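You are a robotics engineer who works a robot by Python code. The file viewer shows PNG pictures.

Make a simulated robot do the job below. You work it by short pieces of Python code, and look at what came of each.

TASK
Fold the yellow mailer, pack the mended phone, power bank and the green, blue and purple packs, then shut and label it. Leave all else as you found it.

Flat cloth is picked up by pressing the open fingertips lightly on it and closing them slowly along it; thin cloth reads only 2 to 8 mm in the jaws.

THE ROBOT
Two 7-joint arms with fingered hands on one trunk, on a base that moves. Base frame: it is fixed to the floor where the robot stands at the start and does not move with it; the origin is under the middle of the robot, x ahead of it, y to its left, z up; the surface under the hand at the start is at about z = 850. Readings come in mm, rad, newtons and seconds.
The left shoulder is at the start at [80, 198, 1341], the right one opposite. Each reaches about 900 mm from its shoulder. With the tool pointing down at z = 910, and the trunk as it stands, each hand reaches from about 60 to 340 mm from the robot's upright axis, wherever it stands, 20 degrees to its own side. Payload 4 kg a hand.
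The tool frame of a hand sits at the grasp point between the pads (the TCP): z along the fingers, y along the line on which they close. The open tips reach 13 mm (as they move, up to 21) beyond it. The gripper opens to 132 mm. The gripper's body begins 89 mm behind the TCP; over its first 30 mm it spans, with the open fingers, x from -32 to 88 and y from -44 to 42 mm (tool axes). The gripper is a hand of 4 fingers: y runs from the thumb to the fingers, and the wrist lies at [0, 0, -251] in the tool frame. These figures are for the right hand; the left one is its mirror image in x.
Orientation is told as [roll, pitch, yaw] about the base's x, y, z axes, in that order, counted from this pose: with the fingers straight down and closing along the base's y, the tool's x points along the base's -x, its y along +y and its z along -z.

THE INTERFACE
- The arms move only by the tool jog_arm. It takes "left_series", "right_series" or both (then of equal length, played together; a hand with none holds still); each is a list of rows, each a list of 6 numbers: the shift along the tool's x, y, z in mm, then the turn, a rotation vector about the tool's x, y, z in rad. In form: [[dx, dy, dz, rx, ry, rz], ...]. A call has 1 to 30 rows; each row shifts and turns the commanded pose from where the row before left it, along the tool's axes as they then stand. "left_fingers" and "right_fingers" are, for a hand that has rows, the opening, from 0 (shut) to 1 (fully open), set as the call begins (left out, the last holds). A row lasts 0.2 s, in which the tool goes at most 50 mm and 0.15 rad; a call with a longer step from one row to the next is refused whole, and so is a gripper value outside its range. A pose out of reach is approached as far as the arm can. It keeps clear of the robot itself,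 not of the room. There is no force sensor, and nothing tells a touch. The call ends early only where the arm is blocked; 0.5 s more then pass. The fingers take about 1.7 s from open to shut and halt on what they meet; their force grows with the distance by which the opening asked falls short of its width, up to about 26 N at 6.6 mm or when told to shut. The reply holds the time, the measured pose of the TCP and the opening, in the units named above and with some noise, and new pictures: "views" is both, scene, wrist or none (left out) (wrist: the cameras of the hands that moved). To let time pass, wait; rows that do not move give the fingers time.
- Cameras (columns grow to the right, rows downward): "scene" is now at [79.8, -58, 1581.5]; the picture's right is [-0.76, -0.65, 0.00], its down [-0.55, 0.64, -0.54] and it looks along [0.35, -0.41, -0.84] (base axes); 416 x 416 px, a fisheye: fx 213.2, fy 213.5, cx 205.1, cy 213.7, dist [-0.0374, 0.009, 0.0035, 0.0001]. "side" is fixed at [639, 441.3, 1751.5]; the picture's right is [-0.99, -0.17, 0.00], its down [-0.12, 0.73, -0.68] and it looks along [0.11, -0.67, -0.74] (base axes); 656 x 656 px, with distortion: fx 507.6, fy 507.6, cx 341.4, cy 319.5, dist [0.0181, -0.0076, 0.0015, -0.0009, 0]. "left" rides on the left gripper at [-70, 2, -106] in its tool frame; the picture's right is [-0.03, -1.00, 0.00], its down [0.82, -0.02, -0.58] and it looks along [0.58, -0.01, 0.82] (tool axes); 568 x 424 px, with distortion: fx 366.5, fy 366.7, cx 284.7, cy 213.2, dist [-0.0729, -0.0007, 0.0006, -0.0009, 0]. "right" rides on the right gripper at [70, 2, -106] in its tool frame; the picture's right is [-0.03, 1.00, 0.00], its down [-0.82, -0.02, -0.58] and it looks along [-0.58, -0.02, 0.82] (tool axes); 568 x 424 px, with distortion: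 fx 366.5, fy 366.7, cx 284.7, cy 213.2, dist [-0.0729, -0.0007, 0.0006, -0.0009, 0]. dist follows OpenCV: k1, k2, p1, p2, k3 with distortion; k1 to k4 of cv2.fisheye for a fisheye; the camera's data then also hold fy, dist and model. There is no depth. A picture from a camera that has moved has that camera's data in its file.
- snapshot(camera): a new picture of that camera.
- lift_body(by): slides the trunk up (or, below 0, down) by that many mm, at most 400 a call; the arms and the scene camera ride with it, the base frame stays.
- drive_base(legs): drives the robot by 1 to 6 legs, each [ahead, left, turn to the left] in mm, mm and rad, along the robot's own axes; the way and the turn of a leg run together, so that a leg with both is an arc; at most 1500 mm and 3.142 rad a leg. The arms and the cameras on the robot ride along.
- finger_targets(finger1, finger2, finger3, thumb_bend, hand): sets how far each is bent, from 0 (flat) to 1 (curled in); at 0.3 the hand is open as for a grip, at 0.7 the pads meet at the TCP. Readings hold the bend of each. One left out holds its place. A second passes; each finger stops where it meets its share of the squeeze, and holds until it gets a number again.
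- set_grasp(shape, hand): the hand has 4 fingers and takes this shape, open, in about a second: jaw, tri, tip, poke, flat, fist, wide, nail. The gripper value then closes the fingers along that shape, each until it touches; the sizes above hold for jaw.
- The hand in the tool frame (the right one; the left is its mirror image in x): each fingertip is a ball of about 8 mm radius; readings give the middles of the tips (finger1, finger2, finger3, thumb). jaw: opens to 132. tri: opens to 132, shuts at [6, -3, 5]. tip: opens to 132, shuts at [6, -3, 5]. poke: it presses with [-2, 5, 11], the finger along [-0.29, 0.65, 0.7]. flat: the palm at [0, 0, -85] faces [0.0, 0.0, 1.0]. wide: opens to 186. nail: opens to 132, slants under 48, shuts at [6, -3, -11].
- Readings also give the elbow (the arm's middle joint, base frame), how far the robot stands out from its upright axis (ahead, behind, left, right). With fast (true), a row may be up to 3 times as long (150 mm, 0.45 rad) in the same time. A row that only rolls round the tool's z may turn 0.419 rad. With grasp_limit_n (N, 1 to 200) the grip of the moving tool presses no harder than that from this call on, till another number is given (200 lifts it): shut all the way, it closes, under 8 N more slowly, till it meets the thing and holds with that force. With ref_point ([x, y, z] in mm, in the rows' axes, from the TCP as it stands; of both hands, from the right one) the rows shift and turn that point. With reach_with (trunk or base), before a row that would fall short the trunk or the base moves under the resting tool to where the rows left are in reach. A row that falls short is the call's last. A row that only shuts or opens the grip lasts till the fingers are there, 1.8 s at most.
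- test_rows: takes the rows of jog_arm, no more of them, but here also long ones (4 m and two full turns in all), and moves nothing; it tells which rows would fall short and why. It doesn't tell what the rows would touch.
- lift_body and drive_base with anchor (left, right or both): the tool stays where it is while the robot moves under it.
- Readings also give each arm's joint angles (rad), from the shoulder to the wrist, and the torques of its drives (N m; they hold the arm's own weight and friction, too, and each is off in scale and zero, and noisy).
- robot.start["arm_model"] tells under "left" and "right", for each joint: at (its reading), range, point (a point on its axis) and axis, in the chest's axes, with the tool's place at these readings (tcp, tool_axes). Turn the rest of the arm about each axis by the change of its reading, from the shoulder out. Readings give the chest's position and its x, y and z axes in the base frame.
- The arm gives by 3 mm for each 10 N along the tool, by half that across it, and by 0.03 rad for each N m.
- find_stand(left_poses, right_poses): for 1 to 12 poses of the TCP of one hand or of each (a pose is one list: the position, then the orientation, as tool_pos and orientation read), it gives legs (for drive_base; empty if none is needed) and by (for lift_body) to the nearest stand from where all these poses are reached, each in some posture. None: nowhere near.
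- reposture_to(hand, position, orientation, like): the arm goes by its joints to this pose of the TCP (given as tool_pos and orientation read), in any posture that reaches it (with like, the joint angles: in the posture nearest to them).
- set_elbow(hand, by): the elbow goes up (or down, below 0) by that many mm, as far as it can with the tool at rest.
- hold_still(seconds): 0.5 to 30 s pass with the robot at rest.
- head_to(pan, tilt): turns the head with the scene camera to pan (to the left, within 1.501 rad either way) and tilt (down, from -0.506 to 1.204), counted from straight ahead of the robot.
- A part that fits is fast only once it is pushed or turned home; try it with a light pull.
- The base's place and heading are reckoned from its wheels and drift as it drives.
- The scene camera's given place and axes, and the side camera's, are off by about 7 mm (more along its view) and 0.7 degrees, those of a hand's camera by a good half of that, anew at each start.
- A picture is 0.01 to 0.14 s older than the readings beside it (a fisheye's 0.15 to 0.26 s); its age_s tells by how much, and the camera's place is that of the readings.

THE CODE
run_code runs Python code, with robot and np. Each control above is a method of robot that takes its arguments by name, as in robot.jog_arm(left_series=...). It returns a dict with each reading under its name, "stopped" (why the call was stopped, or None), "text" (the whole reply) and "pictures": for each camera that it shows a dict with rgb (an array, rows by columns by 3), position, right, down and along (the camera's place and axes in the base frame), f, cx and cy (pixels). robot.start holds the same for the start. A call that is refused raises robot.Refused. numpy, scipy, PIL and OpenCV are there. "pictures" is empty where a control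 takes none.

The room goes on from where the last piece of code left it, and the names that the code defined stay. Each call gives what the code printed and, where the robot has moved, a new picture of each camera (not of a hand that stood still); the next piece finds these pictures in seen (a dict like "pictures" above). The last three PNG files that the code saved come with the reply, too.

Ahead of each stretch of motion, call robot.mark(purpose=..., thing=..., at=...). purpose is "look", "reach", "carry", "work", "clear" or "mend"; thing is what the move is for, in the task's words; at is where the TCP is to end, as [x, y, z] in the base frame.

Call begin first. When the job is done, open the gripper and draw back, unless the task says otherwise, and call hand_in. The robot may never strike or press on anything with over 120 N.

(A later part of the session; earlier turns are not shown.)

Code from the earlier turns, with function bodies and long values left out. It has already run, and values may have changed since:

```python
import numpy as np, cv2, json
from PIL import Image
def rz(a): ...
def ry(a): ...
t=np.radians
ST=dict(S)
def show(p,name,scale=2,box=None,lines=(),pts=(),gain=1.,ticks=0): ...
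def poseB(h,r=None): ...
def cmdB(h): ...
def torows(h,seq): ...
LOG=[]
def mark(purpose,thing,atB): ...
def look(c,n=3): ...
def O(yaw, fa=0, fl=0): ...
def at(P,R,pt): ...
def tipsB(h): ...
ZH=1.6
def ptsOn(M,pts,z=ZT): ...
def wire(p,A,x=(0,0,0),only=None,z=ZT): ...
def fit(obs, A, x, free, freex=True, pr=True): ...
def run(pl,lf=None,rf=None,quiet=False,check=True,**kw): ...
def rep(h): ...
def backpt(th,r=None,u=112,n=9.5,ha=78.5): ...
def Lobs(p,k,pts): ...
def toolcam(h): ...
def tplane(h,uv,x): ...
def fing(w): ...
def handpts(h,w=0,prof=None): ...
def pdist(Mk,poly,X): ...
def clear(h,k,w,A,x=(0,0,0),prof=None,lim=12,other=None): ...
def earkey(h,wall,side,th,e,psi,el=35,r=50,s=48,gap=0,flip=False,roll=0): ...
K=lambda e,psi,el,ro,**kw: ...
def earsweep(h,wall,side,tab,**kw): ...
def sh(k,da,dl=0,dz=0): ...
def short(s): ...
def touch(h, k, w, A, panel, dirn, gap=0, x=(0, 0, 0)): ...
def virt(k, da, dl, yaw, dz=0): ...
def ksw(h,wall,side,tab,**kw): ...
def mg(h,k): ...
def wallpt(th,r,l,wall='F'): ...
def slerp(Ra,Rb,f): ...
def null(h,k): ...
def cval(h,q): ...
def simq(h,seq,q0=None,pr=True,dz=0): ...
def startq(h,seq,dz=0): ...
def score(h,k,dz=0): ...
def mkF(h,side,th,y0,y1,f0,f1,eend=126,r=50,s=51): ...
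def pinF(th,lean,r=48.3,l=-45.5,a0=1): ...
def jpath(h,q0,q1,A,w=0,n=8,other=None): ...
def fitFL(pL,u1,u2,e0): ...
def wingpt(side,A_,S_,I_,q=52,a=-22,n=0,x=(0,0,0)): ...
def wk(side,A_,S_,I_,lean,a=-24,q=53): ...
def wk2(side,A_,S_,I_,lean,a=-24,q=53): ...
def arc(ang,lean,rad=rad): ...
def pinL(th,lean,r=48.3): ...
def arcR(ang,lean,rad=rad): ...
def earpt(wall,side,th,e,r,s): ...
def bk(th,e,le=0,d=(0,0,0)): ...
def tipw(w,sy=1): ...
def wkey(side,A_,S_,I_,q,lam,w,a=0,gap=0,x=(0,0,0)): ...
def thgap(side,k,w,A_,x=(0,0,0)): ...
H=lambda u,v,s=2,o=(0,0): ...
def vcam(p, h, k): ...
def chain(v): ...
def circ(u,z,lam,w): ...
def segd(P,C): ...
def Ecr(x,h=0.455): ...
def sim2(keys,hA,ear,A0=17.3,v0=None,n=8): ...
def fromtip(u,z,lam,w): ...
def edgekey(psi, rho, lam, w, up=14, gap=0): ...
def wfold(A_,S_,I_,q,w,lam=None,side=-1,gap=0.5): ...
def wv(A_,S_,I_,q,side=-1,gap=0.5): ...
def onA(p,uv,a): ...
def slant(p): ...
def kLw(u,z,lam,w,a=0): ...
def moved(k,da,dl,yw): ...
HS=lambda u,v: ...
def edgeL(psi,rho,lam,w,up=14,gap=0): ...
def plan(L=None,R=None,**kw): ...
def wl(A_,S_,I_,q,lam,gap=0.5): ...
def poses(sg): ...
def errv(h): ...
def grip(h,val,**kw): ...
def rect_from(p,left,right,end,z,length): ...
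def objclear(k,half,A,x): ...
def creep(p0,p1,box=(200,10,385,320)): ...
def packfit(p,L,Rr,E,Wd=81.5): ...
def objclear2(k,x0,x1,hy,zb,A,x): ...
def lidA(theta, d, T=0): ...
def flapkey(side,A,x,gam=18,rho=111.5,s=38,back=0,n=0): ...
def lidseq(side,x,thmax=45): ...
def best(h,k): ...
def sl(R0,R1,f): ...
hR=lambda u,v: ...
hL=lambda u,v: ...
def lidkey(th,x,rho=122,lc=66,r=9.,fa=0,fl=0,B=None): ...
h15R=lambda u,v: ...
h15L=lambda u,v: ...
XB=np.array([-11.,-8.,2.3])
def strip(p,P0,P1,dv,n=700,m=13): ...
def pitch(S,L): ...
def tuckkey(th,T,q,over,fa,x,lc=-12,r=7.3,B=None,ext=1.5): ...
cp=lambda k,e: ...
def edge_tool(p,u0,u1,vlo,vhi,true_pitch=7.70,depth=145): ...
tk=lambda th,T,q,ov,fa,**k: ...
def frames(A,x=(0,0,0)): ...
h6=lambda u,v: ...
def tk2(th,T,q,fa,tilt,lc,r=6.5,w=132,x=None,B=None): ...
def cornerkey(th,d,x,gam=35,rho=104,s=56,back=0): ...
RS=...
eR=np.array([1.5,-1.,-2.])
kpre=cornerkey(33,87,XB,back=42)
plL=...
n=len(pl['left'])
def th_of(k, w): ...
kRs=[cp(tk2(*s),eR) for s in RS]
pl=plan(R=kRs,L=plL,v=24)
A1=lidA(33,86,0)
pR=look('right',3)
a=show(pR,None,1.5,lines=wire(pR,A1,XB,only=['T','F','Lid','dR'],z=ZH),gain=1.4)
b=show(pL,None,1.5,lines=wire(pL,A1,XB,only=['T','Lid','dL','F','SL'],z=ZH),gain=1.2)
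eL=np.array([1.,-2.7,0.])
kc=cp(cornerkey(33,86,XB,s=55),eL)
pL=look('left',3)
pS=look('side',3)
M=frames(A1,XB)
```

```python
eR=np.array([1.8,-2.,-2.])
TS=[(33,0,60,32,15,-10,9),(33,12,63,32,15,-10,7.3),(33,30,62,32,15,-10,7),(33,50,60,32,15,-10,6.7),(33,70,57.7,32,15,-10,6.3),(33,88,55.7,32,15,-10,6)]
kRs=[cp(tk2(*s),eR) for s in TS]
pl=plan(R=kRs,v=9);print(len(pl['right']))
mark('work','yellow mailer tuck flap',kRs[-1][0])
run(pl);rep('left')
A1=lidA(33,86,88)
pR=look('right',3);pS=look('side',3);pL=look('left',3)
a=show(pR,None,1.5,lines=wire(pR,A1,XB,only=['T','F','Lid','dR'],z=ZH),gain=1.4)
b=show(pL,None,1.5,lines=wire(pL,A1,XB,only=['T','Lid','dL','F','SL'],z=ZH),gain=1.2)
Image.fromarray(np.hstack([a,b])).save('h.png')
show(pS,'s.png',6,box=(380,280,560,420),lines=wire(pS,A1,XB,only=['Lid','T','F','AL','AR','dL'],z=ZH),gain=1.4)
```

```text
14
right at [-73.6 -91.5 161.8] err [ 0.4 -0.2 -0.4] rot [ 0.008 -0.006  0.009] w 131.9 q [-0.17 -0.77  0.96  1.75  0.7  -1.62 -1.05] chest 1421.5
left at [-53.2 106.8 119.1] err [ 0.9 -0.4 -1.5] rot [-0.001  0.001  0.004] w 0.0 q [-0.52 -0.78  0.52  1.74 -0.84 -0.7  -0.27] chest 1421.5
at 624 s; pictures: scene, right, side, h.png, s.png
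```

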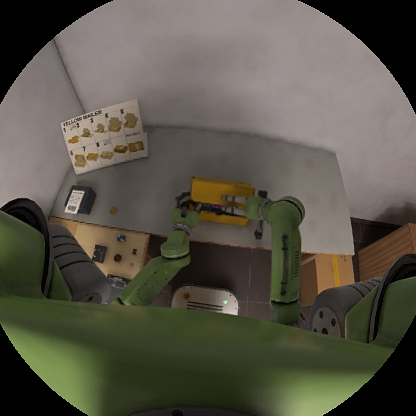

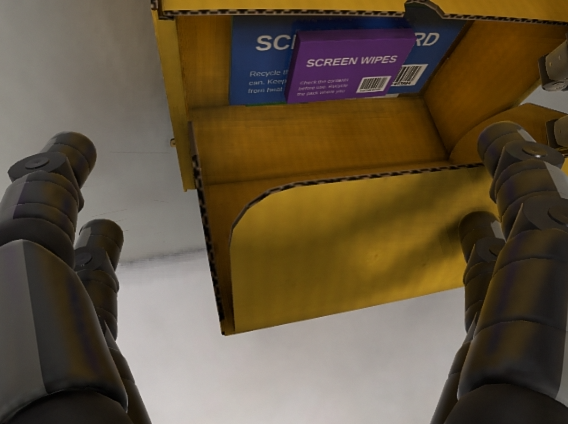

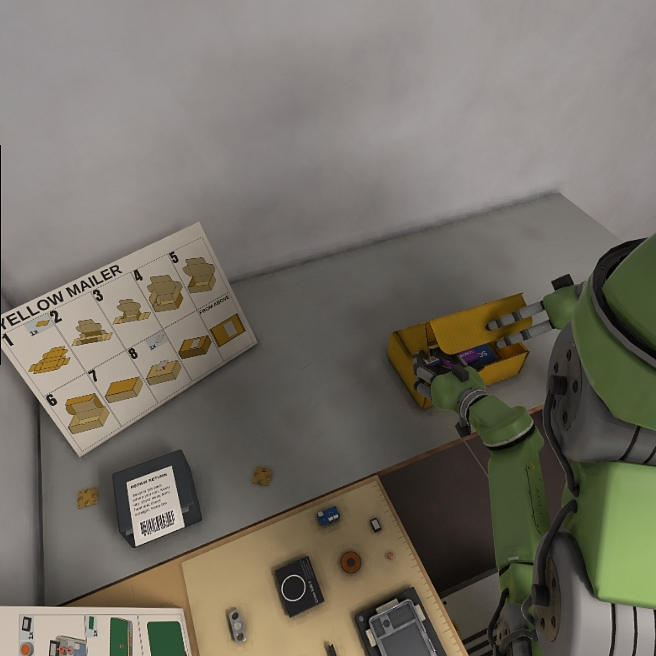

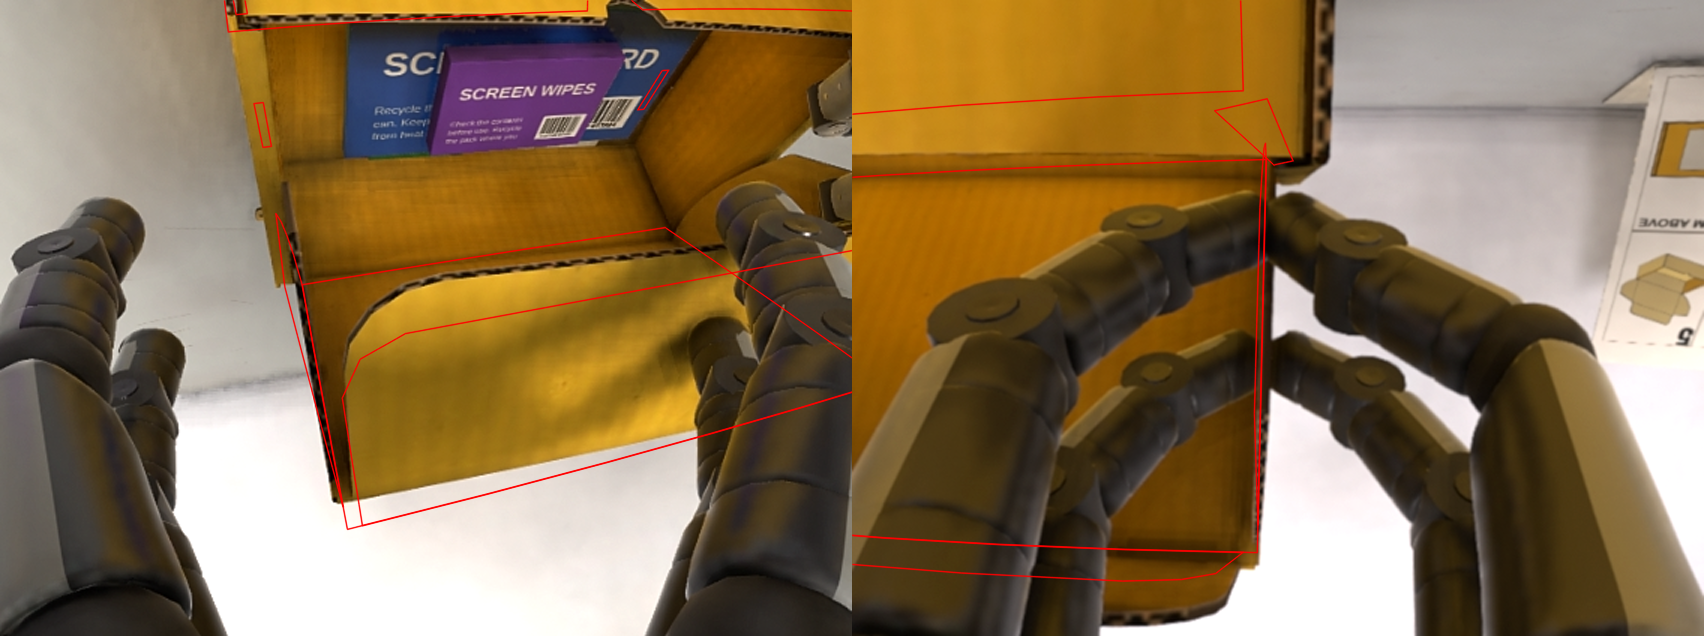

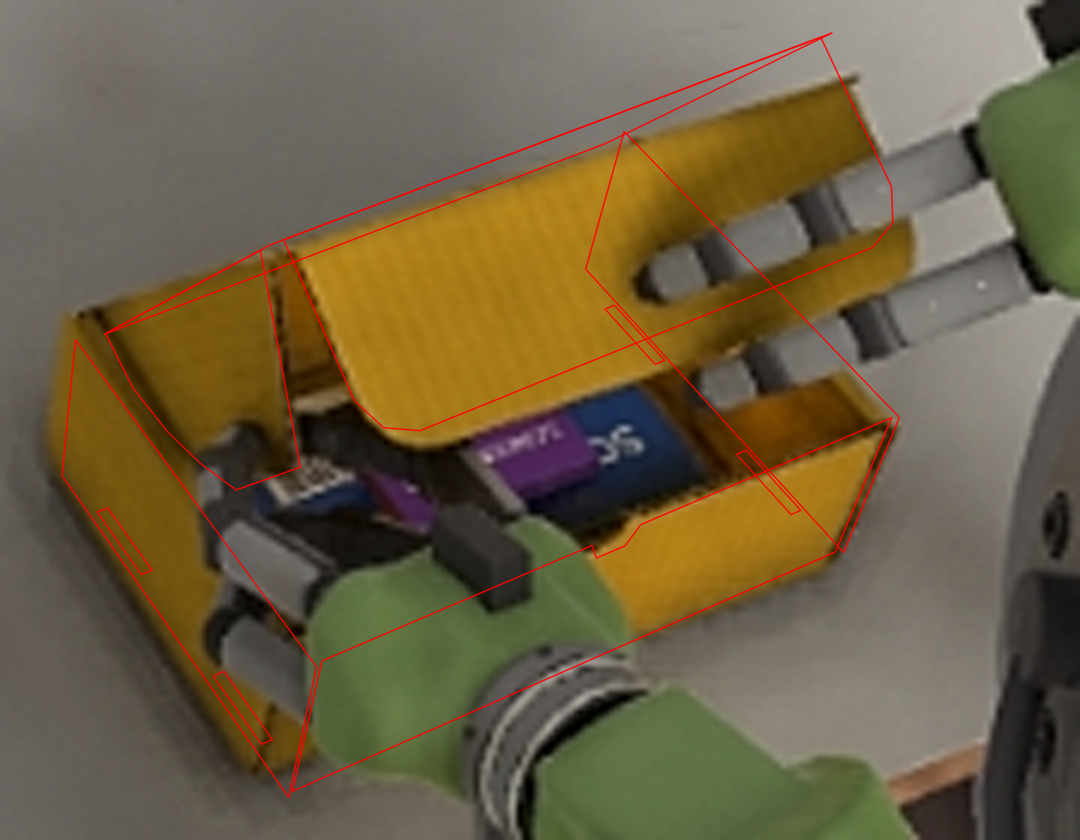

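```python
h6=lambda u,v:np.array(H(u,v,6,(380,280)))
obs=[(pS,'Lid',(303.5,109),h6(281,252)),(pS,'Lid',(303.5,-109),h6(857,78)),(pS,'T',((370.5,-80),(370.5,80)),h6(450,442)),(pS,'T',((370.5,-80),(370.5,80)),h6(880,286)),
     (pS,'AL',(76.5,197),h6(68,315)),(pS,'AL',(76.5,119.5),h6(50,448)),(pS,'AL',(-76.5,119.5),h6(256,768)),(pS,'AR',(-76.5,-197),h6(897,422)),
     (pR,'Lid',(303.5,-109),h15R(337,502)),(pR,'T',((370.5,-80),(370.5,80)),h15R(450,278)),(pR,'T',((370.5,-80),(370.5,80)),h15R(700,250)),
     (pR,'F',((-153.3,-80),(-153.3,80)),h15R(260,24)),(pR,'F',((-153.3,-80),(-153.3,80)),h15R(590,24)),(pR,'AR',(76.5,-197),h15R(281,287)),
     (pL,'F',((-153.3,-80),(-153.3,80)),h15L(860,153)),(pL,'F',((-153.3,-80),(-153.3,80)),h15L(1290,160)),(pL,'Lid',(303.5,109),h15L(1255,568))]
A2,X2=fit(obs,{**lidA(40,87,75),'roll':-3,'pitch':0,'z':6},XB,['Lid','T','roll','pitch','z','B'])
M=frames(A2,X2);print(ptsOn(M['base'],[(76.5,119.5),(-76.5,119.5),(76.5,-119.5),(-76.5,-119.5)],0.35).round(1))
print('R tips in T',(np.linalg.inv(M['T'])@np.c_[tipsB('right'),np.ones(4)].T).T[:2,:3].round(1)-[300.5,0,0])
print('L tips in dL',(np.linalg.inv(M['dL'])@np.c_[tipsB('left'),np.ones(4)].T).T[:,:3].round(1)-[153,109,0])
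a=show(pR,None,1.5,lines=wire(pR,A2,X2,only=['T','F','Lid','dR','AR'],z=ZH),gain=1.4)
b=show(pL,None,1.5,lines=wire(pL,A2,X2,only=['T','Lid','dL','F','SL'],z=ZH),gain=1.2)
Image.fromarray(np.hstack([a,b])).save('h.png')
show(pS,'s.png',6,box=(380,280,560,420),lines=wire(pS,A2,X2,only=['Lid','T','F','AL','AR','dL'],z=ZH),gain=1.4)
print(ST['right_fingertips'],ST['left_fingertips'])
```

```text
x [-9.2 -2.3 -0.3] {'Lid': 36.0, 'T': 83.6, 'roll': -2.2, 'pitch': 0.2, 'z': 4.7, 'B': 91.3} res [ 0.6  0.1  0.4 -0.2 -1.1  0.8  1.2 -1.   0.7  0.2  0.5  0.4 -2.   1.1
  1.2 -0.1  0.4 -0.5  0.6 -0.9  1.9 -0.3 -2.2  1.7 -2.3 -0.3]
[[  67.9  116.7    9.8]
 [ -85.1  117.4    9.4]
 [  66.8 -122.1    0.8]
 [ -86.2 -121.4    0.4]]
R tips in T [[ 82.3 -11.5  -5. ]
 [ 45.9  -7.6  -5.7]]
L tips in dL [[ 85.4  88.3   7.2]
 [103.1  57.4   8. ]
 [103.6  57.8  -5.4]
 [ 85.1  89.   -3.2]]
[[17.9, 74.7, 4.8], [-18.7, 76.2, 5.3], [-18.7, -73.1, 4.4], [19.1, -74.2, 5.4]] [[-17.7, 5.1, 3.9], [17.9, 7.4, 4.3], [18.3, -6.0, 3.9], [-18.0, -5.3, 4.0]]
at 624 s; pictures: h.png, s.png
```

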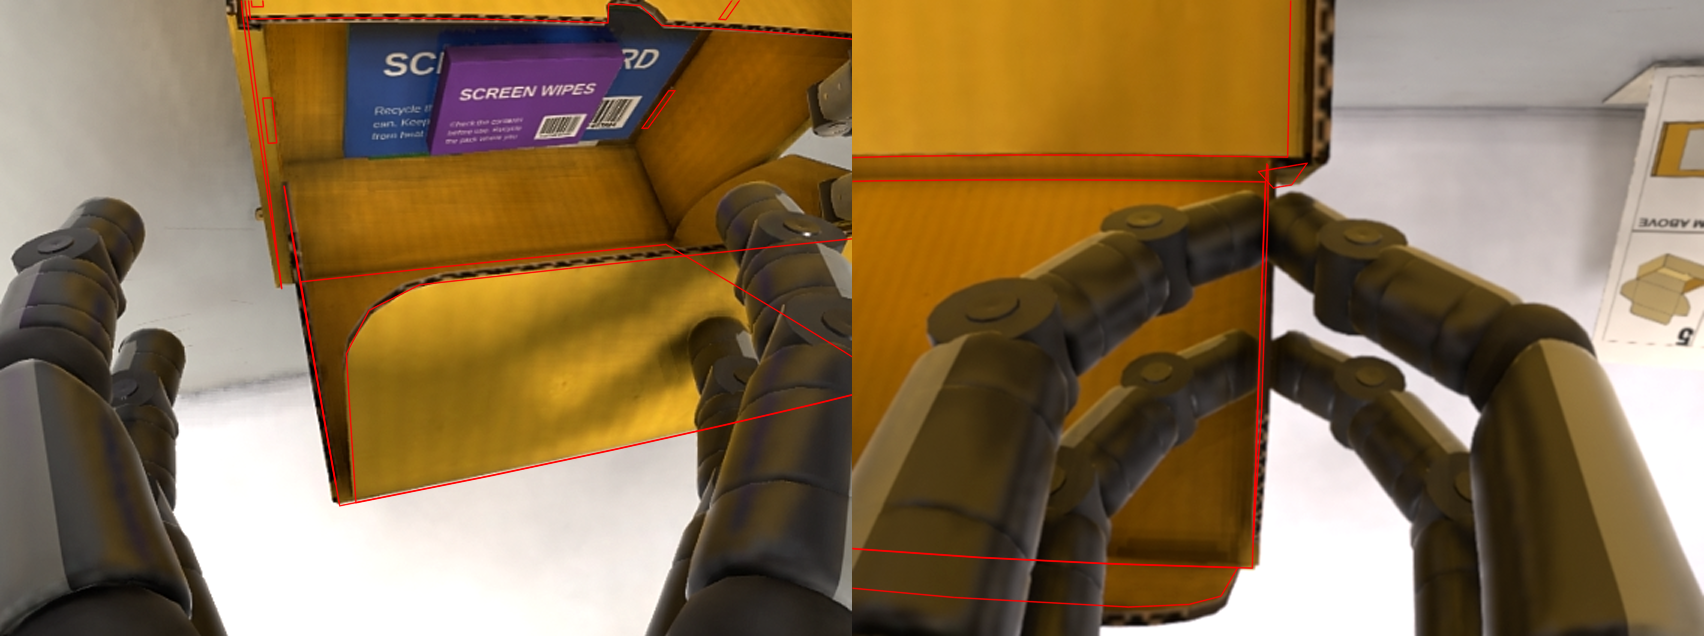

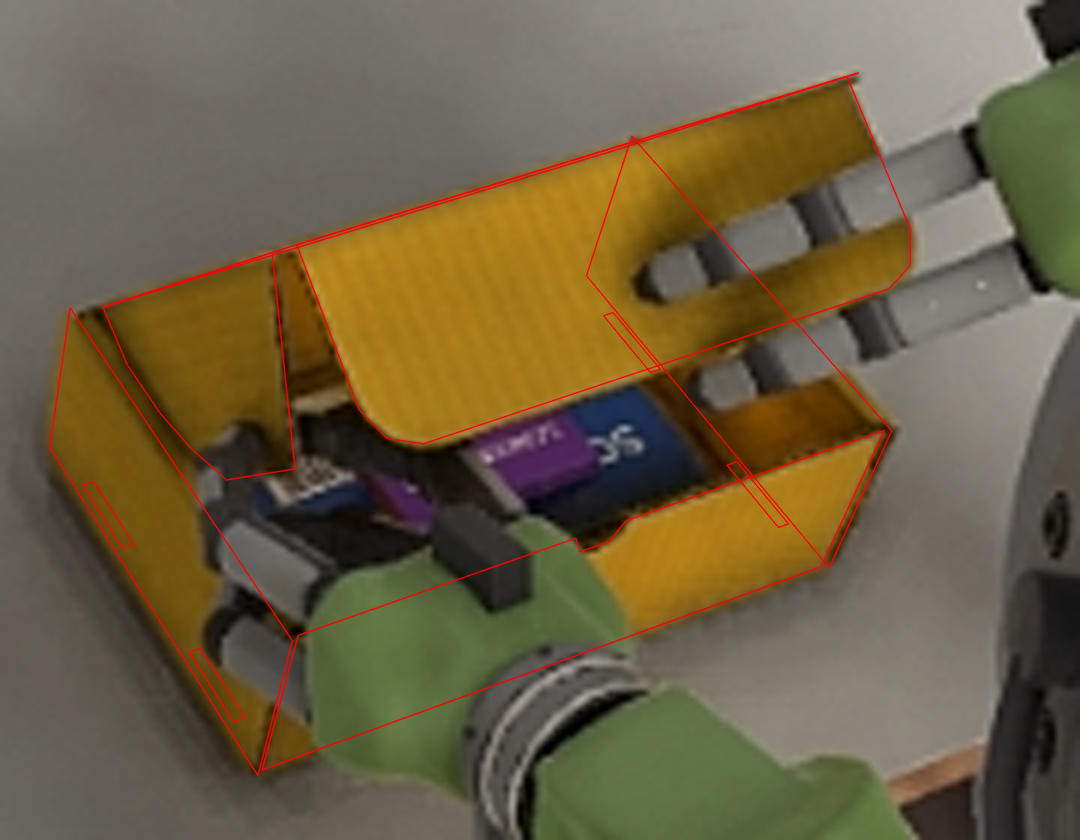

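```python
X3=np.array([-9.2,-2.5,-0.3]);A3={**A2,'roll':0,'pitch':0,'z':0,'B':90,'Lid':38.0,'T':90}
M2=frames(A2,X2);M3=frames(A3,X3)
tl=np.array(tipsB('left'));pin=(tl[1]+tl[2])/2
pin2=(M3['dL']@np.linalg.inv(M2['dL'])@np.r_[pin,1])[:3];dLv=pin2-pin
ball=np.array(tipsB('right'))[1];b=np.linalg.inv(M2['T'])@np.r_[ball,1];b[0]-=0.8
dRv=(M3['T']@b)[:3]-ball
print(dLv.round(1),dRv.round(1))
cL=cmdB('left');cR=cmdB('right')
kl=(cL[0]+dLv,cL[1]);kr=(cR[0]+dRv,cR[1])
print(clear('left',(poseB('left')[0]+dLv,cL[1]),0,A3,X3,lim=12),'| now',clear('left',poseB('left'),0,A2,X2,lim=12))
mark('mend','yellow mailer',kl[0])
run(plan(L=[kl],R=[kr],v=4))
pR=look('right',3);pS=look('side',3);pL=look('left',3)
a=show(pR,None,1.5,lines=wire(pR,A3,X3,only=['T','F','Lid','dR','AR'],z=ZH),gain=1.4)
b=show(pL,None,1.5,lines=wire(pL,A3,X3,only=['T','Lid','dL','F','SL'],z=ZH),gain=1.2)
Image.fromarray(np.hstack([a,b])).save('h.png')
show(pS,'s.png',6,box=(380,280,560,420),lines=wire(pS,A3,X3,only=['Lid','T','F','AL','AR','dL'],z=ZH),gain=1.4)
```

```text
[  1.5   4.6 -10.1] [  3.8   6.6 -10.1]
dL:f2.0 -2.3, SL:f1.0 2.2, IL:f1.0 2.5, T:f2.2 2.7, AL:th.0 3.7, eFL:th.0 8.4, F:f1.1.25 11.6 | now dL:f2.0 -2.3, SL:th.0 3.1, IL:f1.0 4.6, AL:th.0 4.7, T:f2.2 6.6, eFL:th.0 9.1
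left at [-52.5 110.  110.1] err [ 0.  -1.8 -0.4] rot [-0.    -0.001  0.005] w 0.0 q [-0.5  -0.76  0.49  1.71 -0.87 -0.66 -0.26] chest 1421.5
right at [-69.9 -85.1 153.7] err [ 0.3 -0.4  1.6] rot [ 0.008 -0.005  0.006] w 131.8 q [-0.19 -0.75  0.94  1.73  0.68 -1.58 -1.04] chest 1421.5
at 625 s; pictures: scene, right, left, side, h.png, s.png
```

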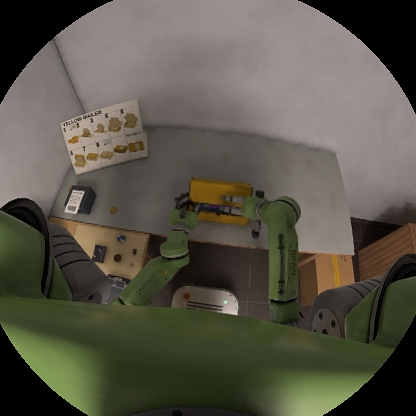

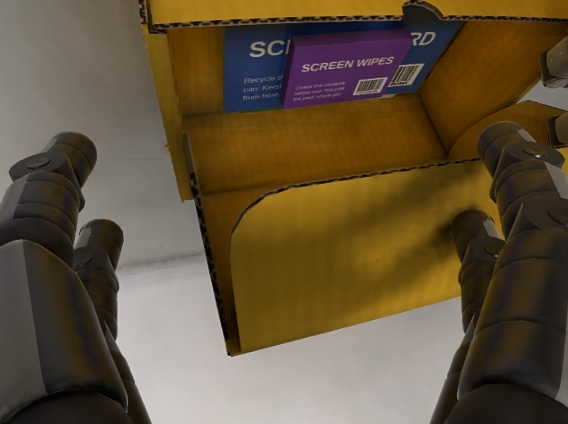

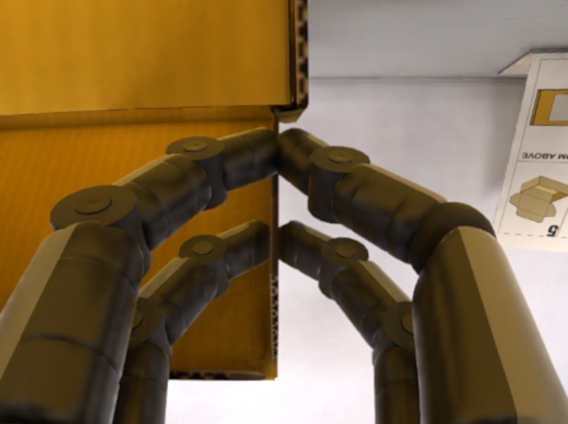

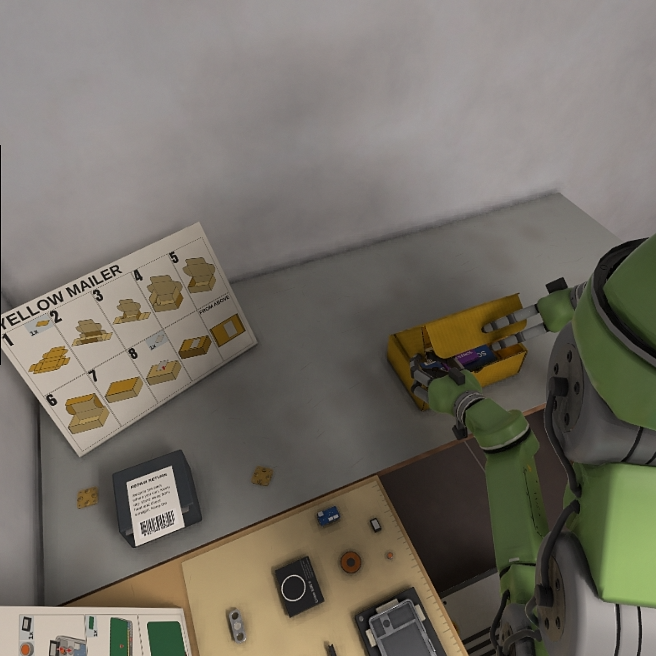

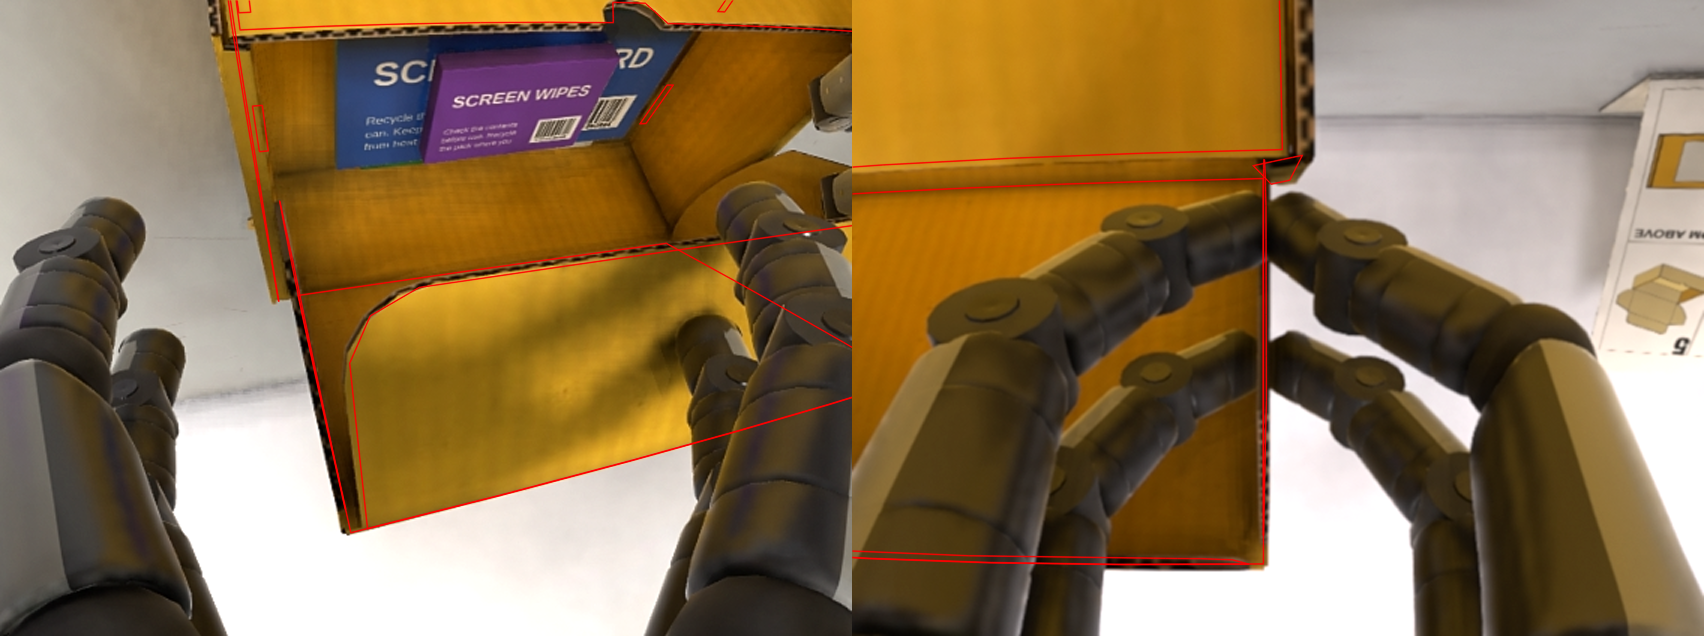

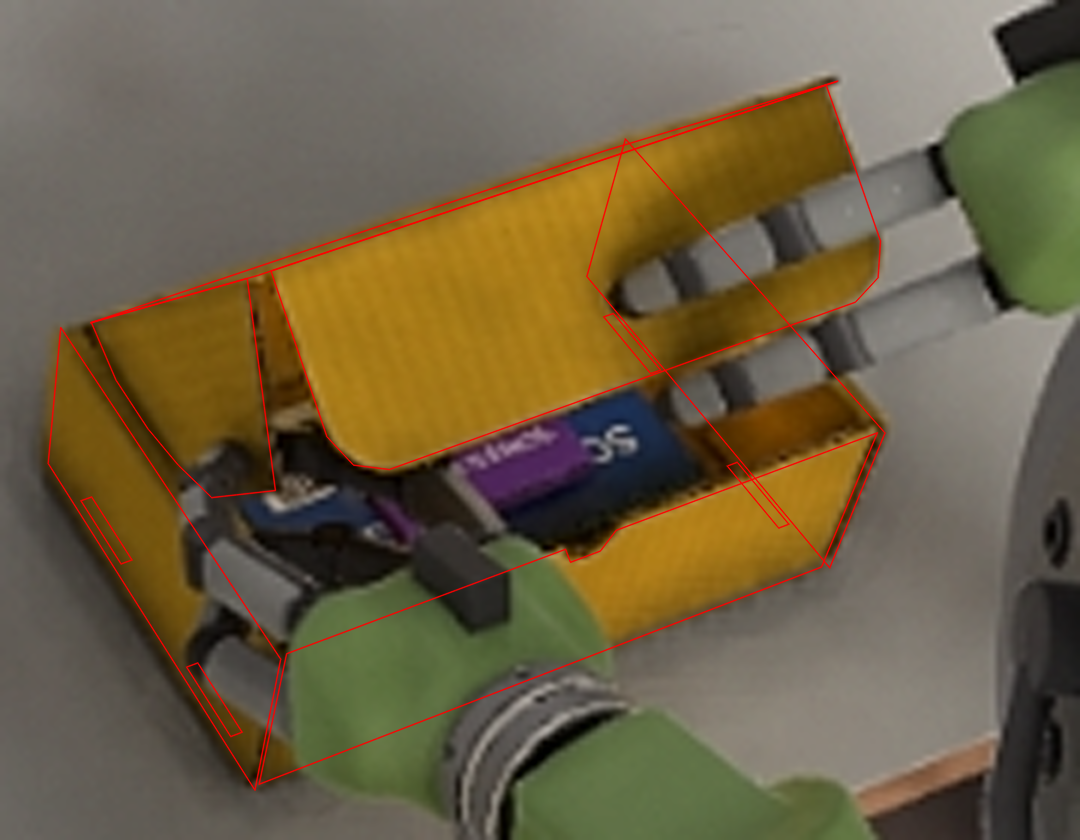

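```python
cL=cmdB('left');bL=(cL[0]-42*cL[1][:,2],cL[1])
mark('clear','yellow mailer dust flap',bL[0])
grip('left',22/132,grasp_limit_n=200);rep('right')
pR=look('right',3);pS=look('side',3);pL=look('left',3)
a=show(pR,None,1.5,lines=wire(pR,A3,X3,only=['T','F','Lid','dR','AR'],z=ZH),gain=1.4)
b=show(pL,None,1.5,lines=wire(pL,A3,X3,only=['T','Lid','dL','F','SL'],z=ZH),gain=1.2)
Image.fromarray(np.hstack([a,b])).save('h.png')
show(pS,'s.png',6,box=(380,280,560,420),lines=wire(pS,A3,X3,only=['Lid','T','F','AL','AR','dL'],z=ZH),gain=1.4)
print(ST['right_fingertips'])
```

```text
left w 22.2 [[-18.1, 18.7, 5.7], [18.5, 18.3, 5.1], [17.8, -19.2, 4.8], [-18.1, -19.1, 4.9]] t 627.5
right at [-68. -87. 151.] err [ 2.2 -2.3 -1.1] rot [ 0.001 -0.002 -0.   ] w 131.0 q [-0.19 -0.74  0.93  1.72  0.67 -1.58 -1.04] chest 1420.9
[[17.9, 74.7, 4.8], [-17.2, 72.8, 6.1], [-18.7, -73.1, 4.4], [19.1, -74.2, 5.4]]
at 628 s; pictures: scene, left, side, h.png, s.png
```

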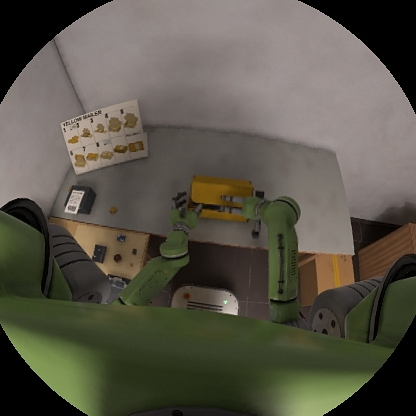

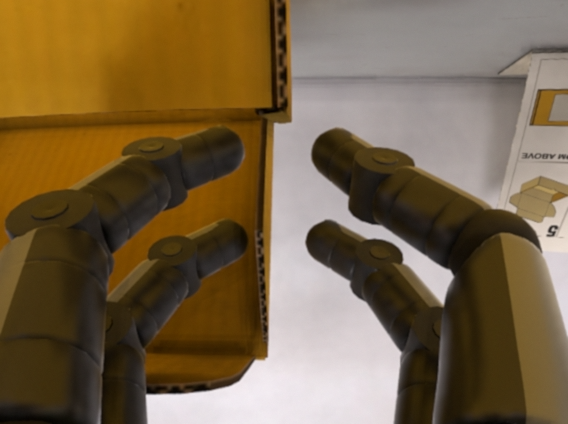

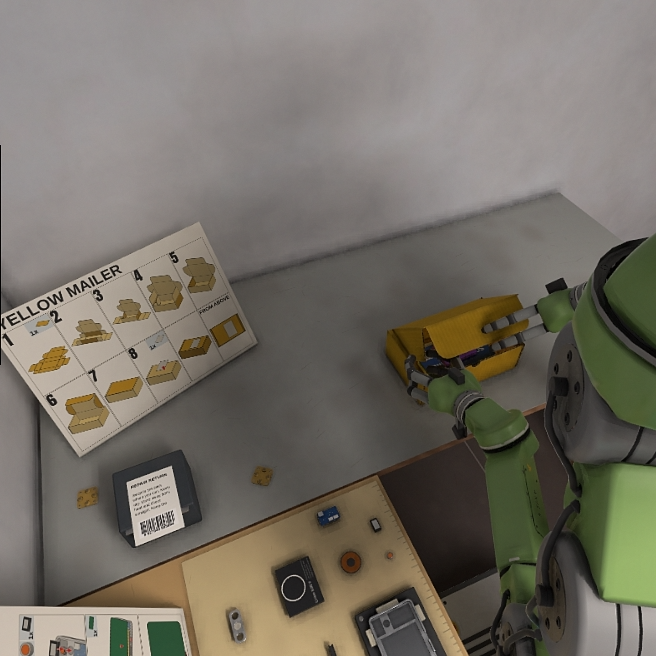

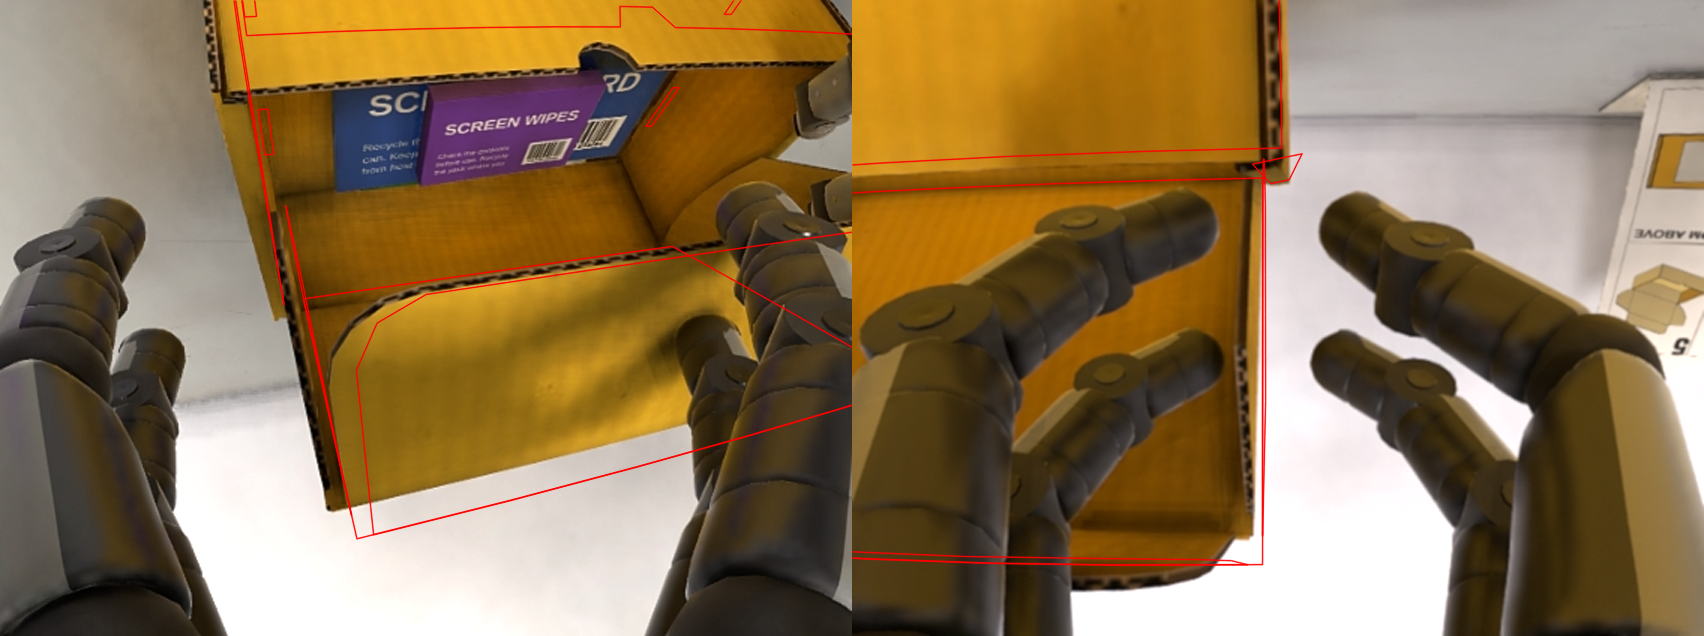

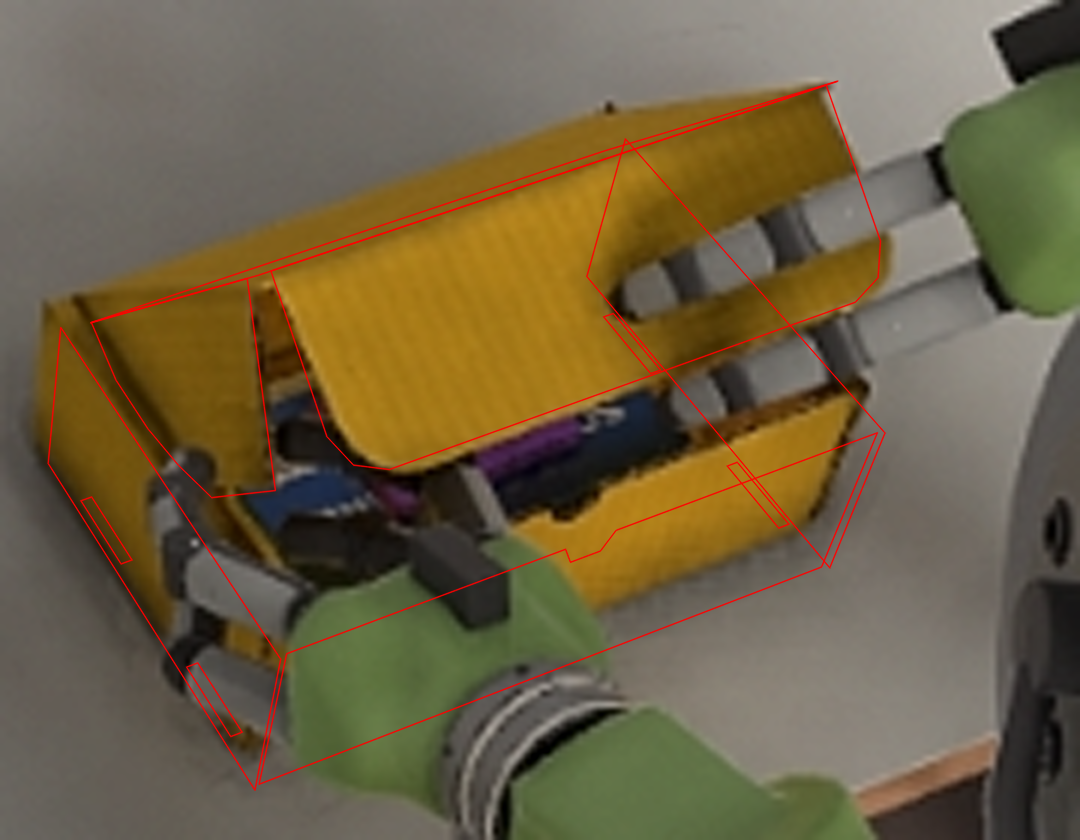

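```python
obs=[(pS,'Lid',(303.5,109),h6(266,289)),(pS,'Lid',(303.5,-109),h6(830,86)),(pS,'T',((370.5,-80),(370.5,80)),h6(420,466)),(pS,'T',((370.5,-80),(370.5,80)),h6(860,297)),
     (pS,'AL',(76.5,197),h6(46,302)),(pS,'AL',(76.5,119.5),h6(35,435)),(pS,'AR',(76.5,-197),h6(610,106)),(pS,'AR',(-76.5,-197),h6(868,390)),(pS,'AR',(-76.5,-119.5),h6(815,517)),
     (pR,'Lid',(303.5,-109),h15R(329,510)),(pR,'T',((370.5,-80),(370.5,80)),h15R(450,289)),(pR,'T',((370.5,-80),(370.5,80)),h15R(700,249)),
     (pR,'F',((-153.3,-80),(-153.3,80)),h15R(250,97)),(pR,'F',((-153.3,-80),(-153.3,80)),h15R(560,77)),(pR,'F',((-153.3,-80),(-153.3,80)),h15R(800,65)),(pR,'AR',(76.5,-197),h15R(278,319)),(pR,'AR',(-76.5,-197),h15R(216,95)),
     (pL,'F',((-153.3,-80),(-153.3,80)),h15L(860,177)),(pL,'F',((-153.3,-80),(-153.3,80)),h15L(1230,165)),(pL,'Lid',(303.5,109),h15L(1250,538))]
A4,X4=fit(obs,lidA(46,87,76),np.array([8,-3,0.]),['Lid','T','B'])
M=frames(A4,X4)
print('R tips in T',(np.linalg.inv(M['T'])@np.c_[tipsB('right'),np.ones(4)].T).T[:2,:3].round(1)-[300.5,0,0])
print(clear('left',poseB('left'),22,A4,X4,lim=15))
a=show(pR,None,1.5,lines=wire(pR,A4,X4,only=['T','F','Lid','dR','AR'],z=ZH),gain=1.4)
b=show(pL,None,1.5,lines=wire(pL,A4,X4,only=['T','Lid','dL','F','SL'],z=ZH),gain=1.2)
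Image.fromarray(np.hstack([a,b])).save('h.png')
show(pS,'s.png',6,box=(380,280,560,420),lines=wire(pS,A4,X4,only=['Lid','T','F','AL','AR','dL'],z=ZH),gain=1.4)
print(ST['right_joint torques']);print(LOG[-2]['right_joint torques'],LOG[-3]['right_joint torques'])
```

```text
x [ 6.9 -8.3  1. ] {'Lid': 41.3, 'T': 77.1, 'B': 91.4} res [ 0.7 -0.6  0.8 -0.4 -0.   0.   2.1 -0.5  1.9  0.1 -0.8  0.2 -1.  -0.7
 -1.   0.8 -1.3  1.   0.3 -0.3  0.6  1.6 -0.7  2.   0.2  6.4  0.7  3.1
  5.8 -6.2 -1. ]
R tips in T [[80.8 -4.5 -4.9]
 [45.6 -5.4 -4.6]]
T:f2.2 0.7, dL:f2.0 3.2, IL:f1.0 6.3, SL:f1.0 6.6, F:f1.0.5 8.6, eFL:f1.0 13.4, AL:f1.0 13.4
[-0.48, 4.32, 8.16, 4.79, 0.47, 0.42, 0.04]
[2.24, 3.12, 7.41, 3.7, -0.73, -0.19, 0.11] [1.53, 3.89, 7.26, 3.92, -0.96, -0.03, 0.11]
at 628 s; pictures: h.png, s.png
```

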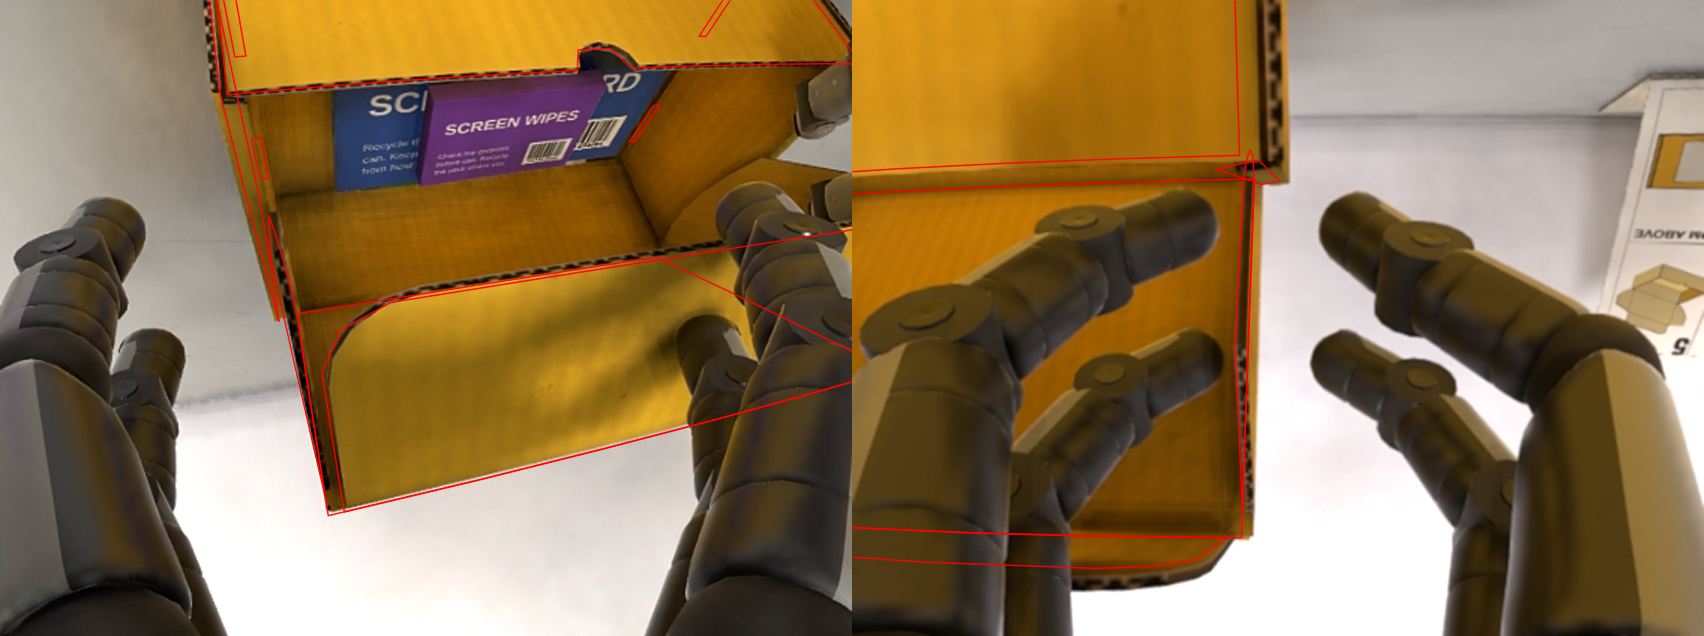

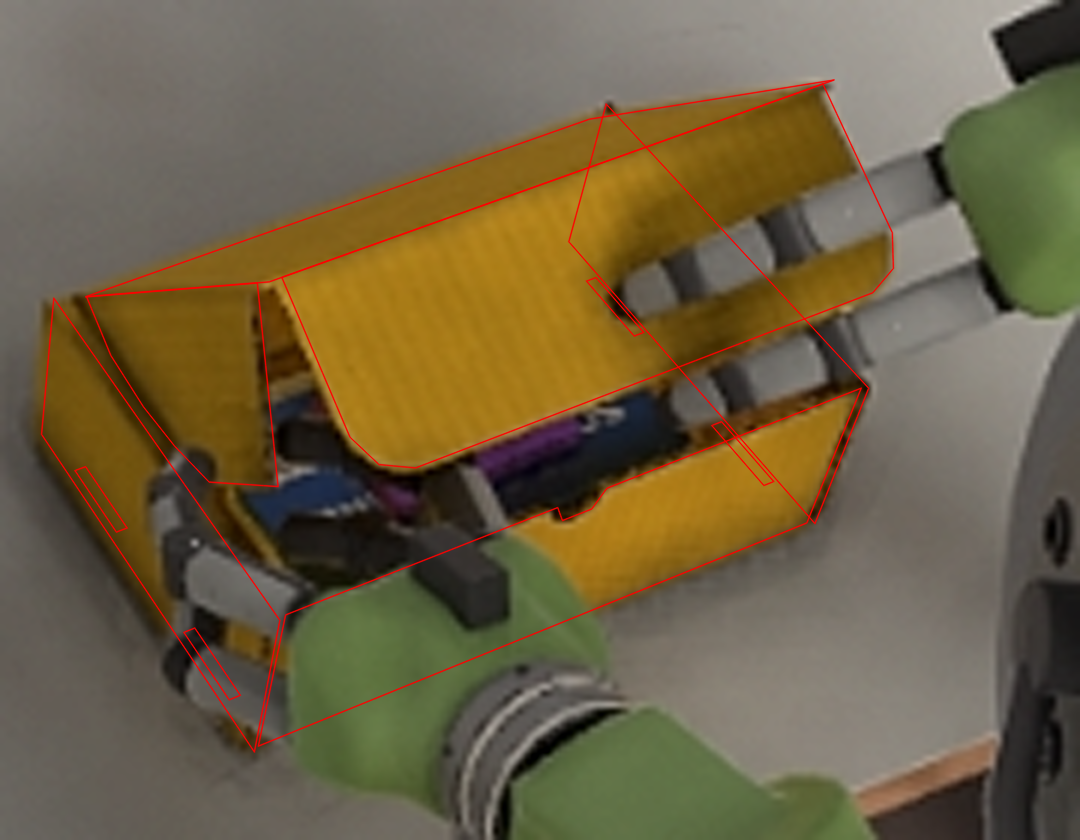

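```python
XB=np.array([6.9,-7.5,1.0]);A4={**A4,'dL':87,'dR':87}
def stopkey(x,gap=0,lc=-3,z=62,fa=-2,fl=-12):
    P=rz(t(x[2]))@np.array([76.5+0.3+8+gap,lc,z])+np.r_[x[:2],0]
    return at(P,rz(t(x[2]))@O(180,fa,fl),(-18,0,5))
ks=stopkey(XB,gap=5);print(ks[0],clear('left',ks,22,A4,XB,lim=30))
for fa in (-4,0,4):
  for fl in (-8,-16):
    k=stopkey(XB,gap=5,fa=fa,fl=fl);b=best('left',k);print(fa,fl,round(b[0],2),b[2].round(2),clear('left',k,22,A4,XB,lim=25))
cL=cmdB('left');zt=cL[1][:,2];xt=cL[1][:,0]
plL=[(cL[0]-20*zt-2*xt,cL[1]),(cL[0]-42*zt-7*xt+[0,4,0],cL[1]),(np.array([-92,150,120.]),O(180,64,6)),(np.array([-50,186,140.]),O(180,53,11)),(np.array([10,182,160.]),O(180,33,4)),(np.array([75,135,165.]),O(181,12,-6)),(np.array([118,45,125.]),O(181,0,-12)),(ks[0]+[3,4,22],ks[1]),ks]
pl=plan(L=plL,v=26);kr=poseB('right')
for i,kl in enumerate(pl['left']): print(i,kl[0].round(0),clear('left',kl,22,A4,XB,lim=18,other=(kr,132)))
o=simq('left',pl['left'])
print(robot.test_rows(left_series=torows('left',pl['left']))['text'][:300])
```

```text
[114.87899036  -7.64114111  66.27340774] B:th.1 4.7, Lid:th.1.25 5.3
-4 -8 0.34 [-0.27  1.06 -0.11  0.39  0.64 -1.63 -0.81] B:th.0 5.1, Lid:th.1 5.9
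-4 -16 0.43 [-0.21  0.9   0.03  0.47  0.8  -1.68 -0.86] B:th.0 5.0, Lid:th.1.25 5.8
0 -8 0.55 [-0.27  0.8   0.1   0.59  0.67 -1.73 -0.74] B:th.1 4.2, Lid:th.1 4.7
0 -16 0.59 [-0.22  0.72  0.15  0.62  0.8  -1.72 -0.82] B:th.1.25 3.9, Lid:th.1.25 4.2
4 -8 0.64 [-0.28  0.66  0.19  0.71  0.65 -1.74 -0.71] B:th.1 3.0, Lid:th.1 3.5
4 -16 0.68 [-0.22  0.59  0.26  0.71  0.77 -1.71 -0.8 ] B:th.1.25 2.4, Lid:th.1.25 2.7
0 [-60. 112. 113.] T:f2.1.75 1.7, dL:f2.0 2.8, SL:f1.0 7.7, IL:f1.0 7.8, F:f1.0.25 9.0, AL:f1.0 14.2, eFL:f1.0 14.5
1 [-84. 113. 118.] T:f2.1 6.9, F:f1.0 16.8
2 [-94. 125. 120.] T:f2.0.75 15.3
3 [-91. 153. 120.] 
4 [-77. 173. 127.] 
5 [-55. 185. 138.] 
6 [-35. 186. 146.] 
7 [-14. 184. 154.] 
8 [  6. 182. 159.] 
9 [ 27. 176. 162.] 
10 [ 48. 162. 164.] 
11 [ 67. 145. 165.] 
12 [ 81. 127. 164.] 
13 [ 95. 107. 158.] 
14 [107.  85. 148.] 
15 [115.  63. 136.] 
16 [118.  42. 123.] 
17 [118.  19. 110.] 
18 [118.  -1.  94.] Lid:th.0 10.5, B:th.0 10.5
19 [116.  -7.  75.] B:th.0.75 6.5, Lid:th.0.75 6.8
20 [115.  -8.  66.] B:th.1 4.7, Lid:th.1.25 5.3
left margin 0.35 0.30 0.25 0.20 0.18 0.22 0.29 0.39 0.51 0.52 0.49 0.51 0.57 0.61 0.50 0.43 0.37 0.35 0.31 0.30 0.31 
   body 168 177 173 153 133 126 125 128 135 145 161 181 199 213 226 238 246 249 253 255 256 
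   end [-0.24  0.81  0.24  0.34  0.71 -1.64 -0.84]
every row is in reach
left fingertips at the last pose, as now bent (base frame): [[541.0, -392.0, 915.0], [561.0, -422.0, 914.0], [592.0, -402.0, 906.0], [573.0, -372.0, 907.0]]
at 628 s; pictures: scene, side
```

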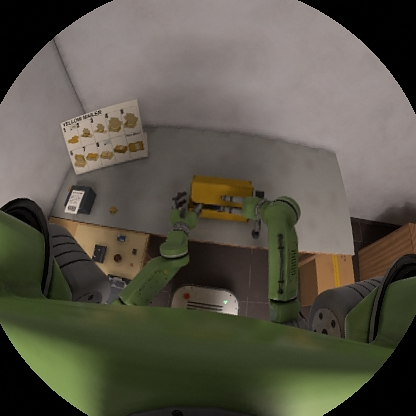

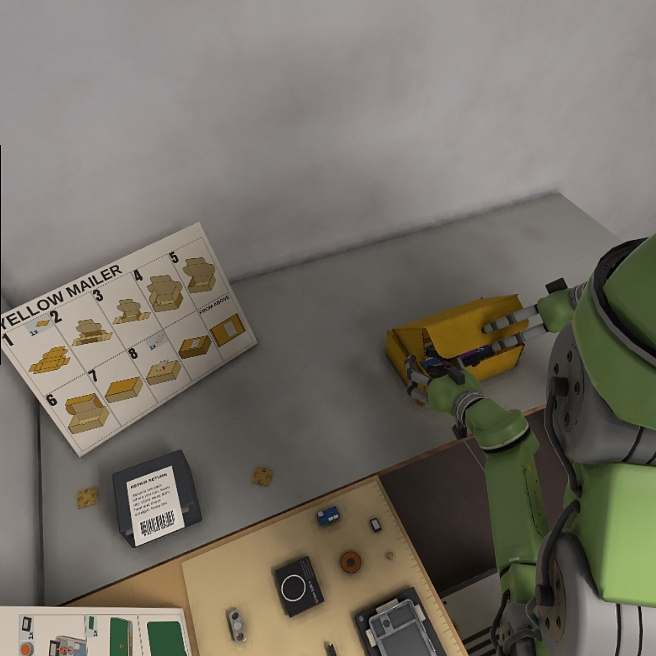

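```python
mark('reach','yellow mailer back wall',ks[0])
run(pl);rep('right')
pR=look('right',3);pS=look('side',3);pL=look('left',3)
a=show(pR,None,1.5,lines=wire(pR,A4,XB,only=['T','F','Lid','dR','AR'],z=ZH),gain=1.4)
b=show(pL,None,1.5,lines=wire(pL,A4,XB,only=['Lid','B'],z=0.35),gain=1.2)
Image.fromarray(np.hstack([a,b])).save('h.png')
show(pS,'s.png',6,box=(380,280,560,420),lines=wire(pS,A4,XB,only=['Lid','T','F','AL','AR','dL'],z=ZH),gain=1.4)
```

```text
left at [115.8  -9.7  66.7] err [ 0.9 -2.1  0.4] rot [ 0.003 -0.     0.003] w 22.9 q [-0.25  0.78  0.3   0.31  0.7  -1.63 -0.83] chest 1421.0
right at [-67.6 -86.7 150.9] err [ 2.6 -2.  -1.2] rot [ 0.002 -0.     0.002] w 131.9 q [-0.19 -0.75  0.93  1.73  0.67 -1.58 -1.04] chest 1421.0
at 633 s; pictures: scene, left, side, h.png, s.png
```

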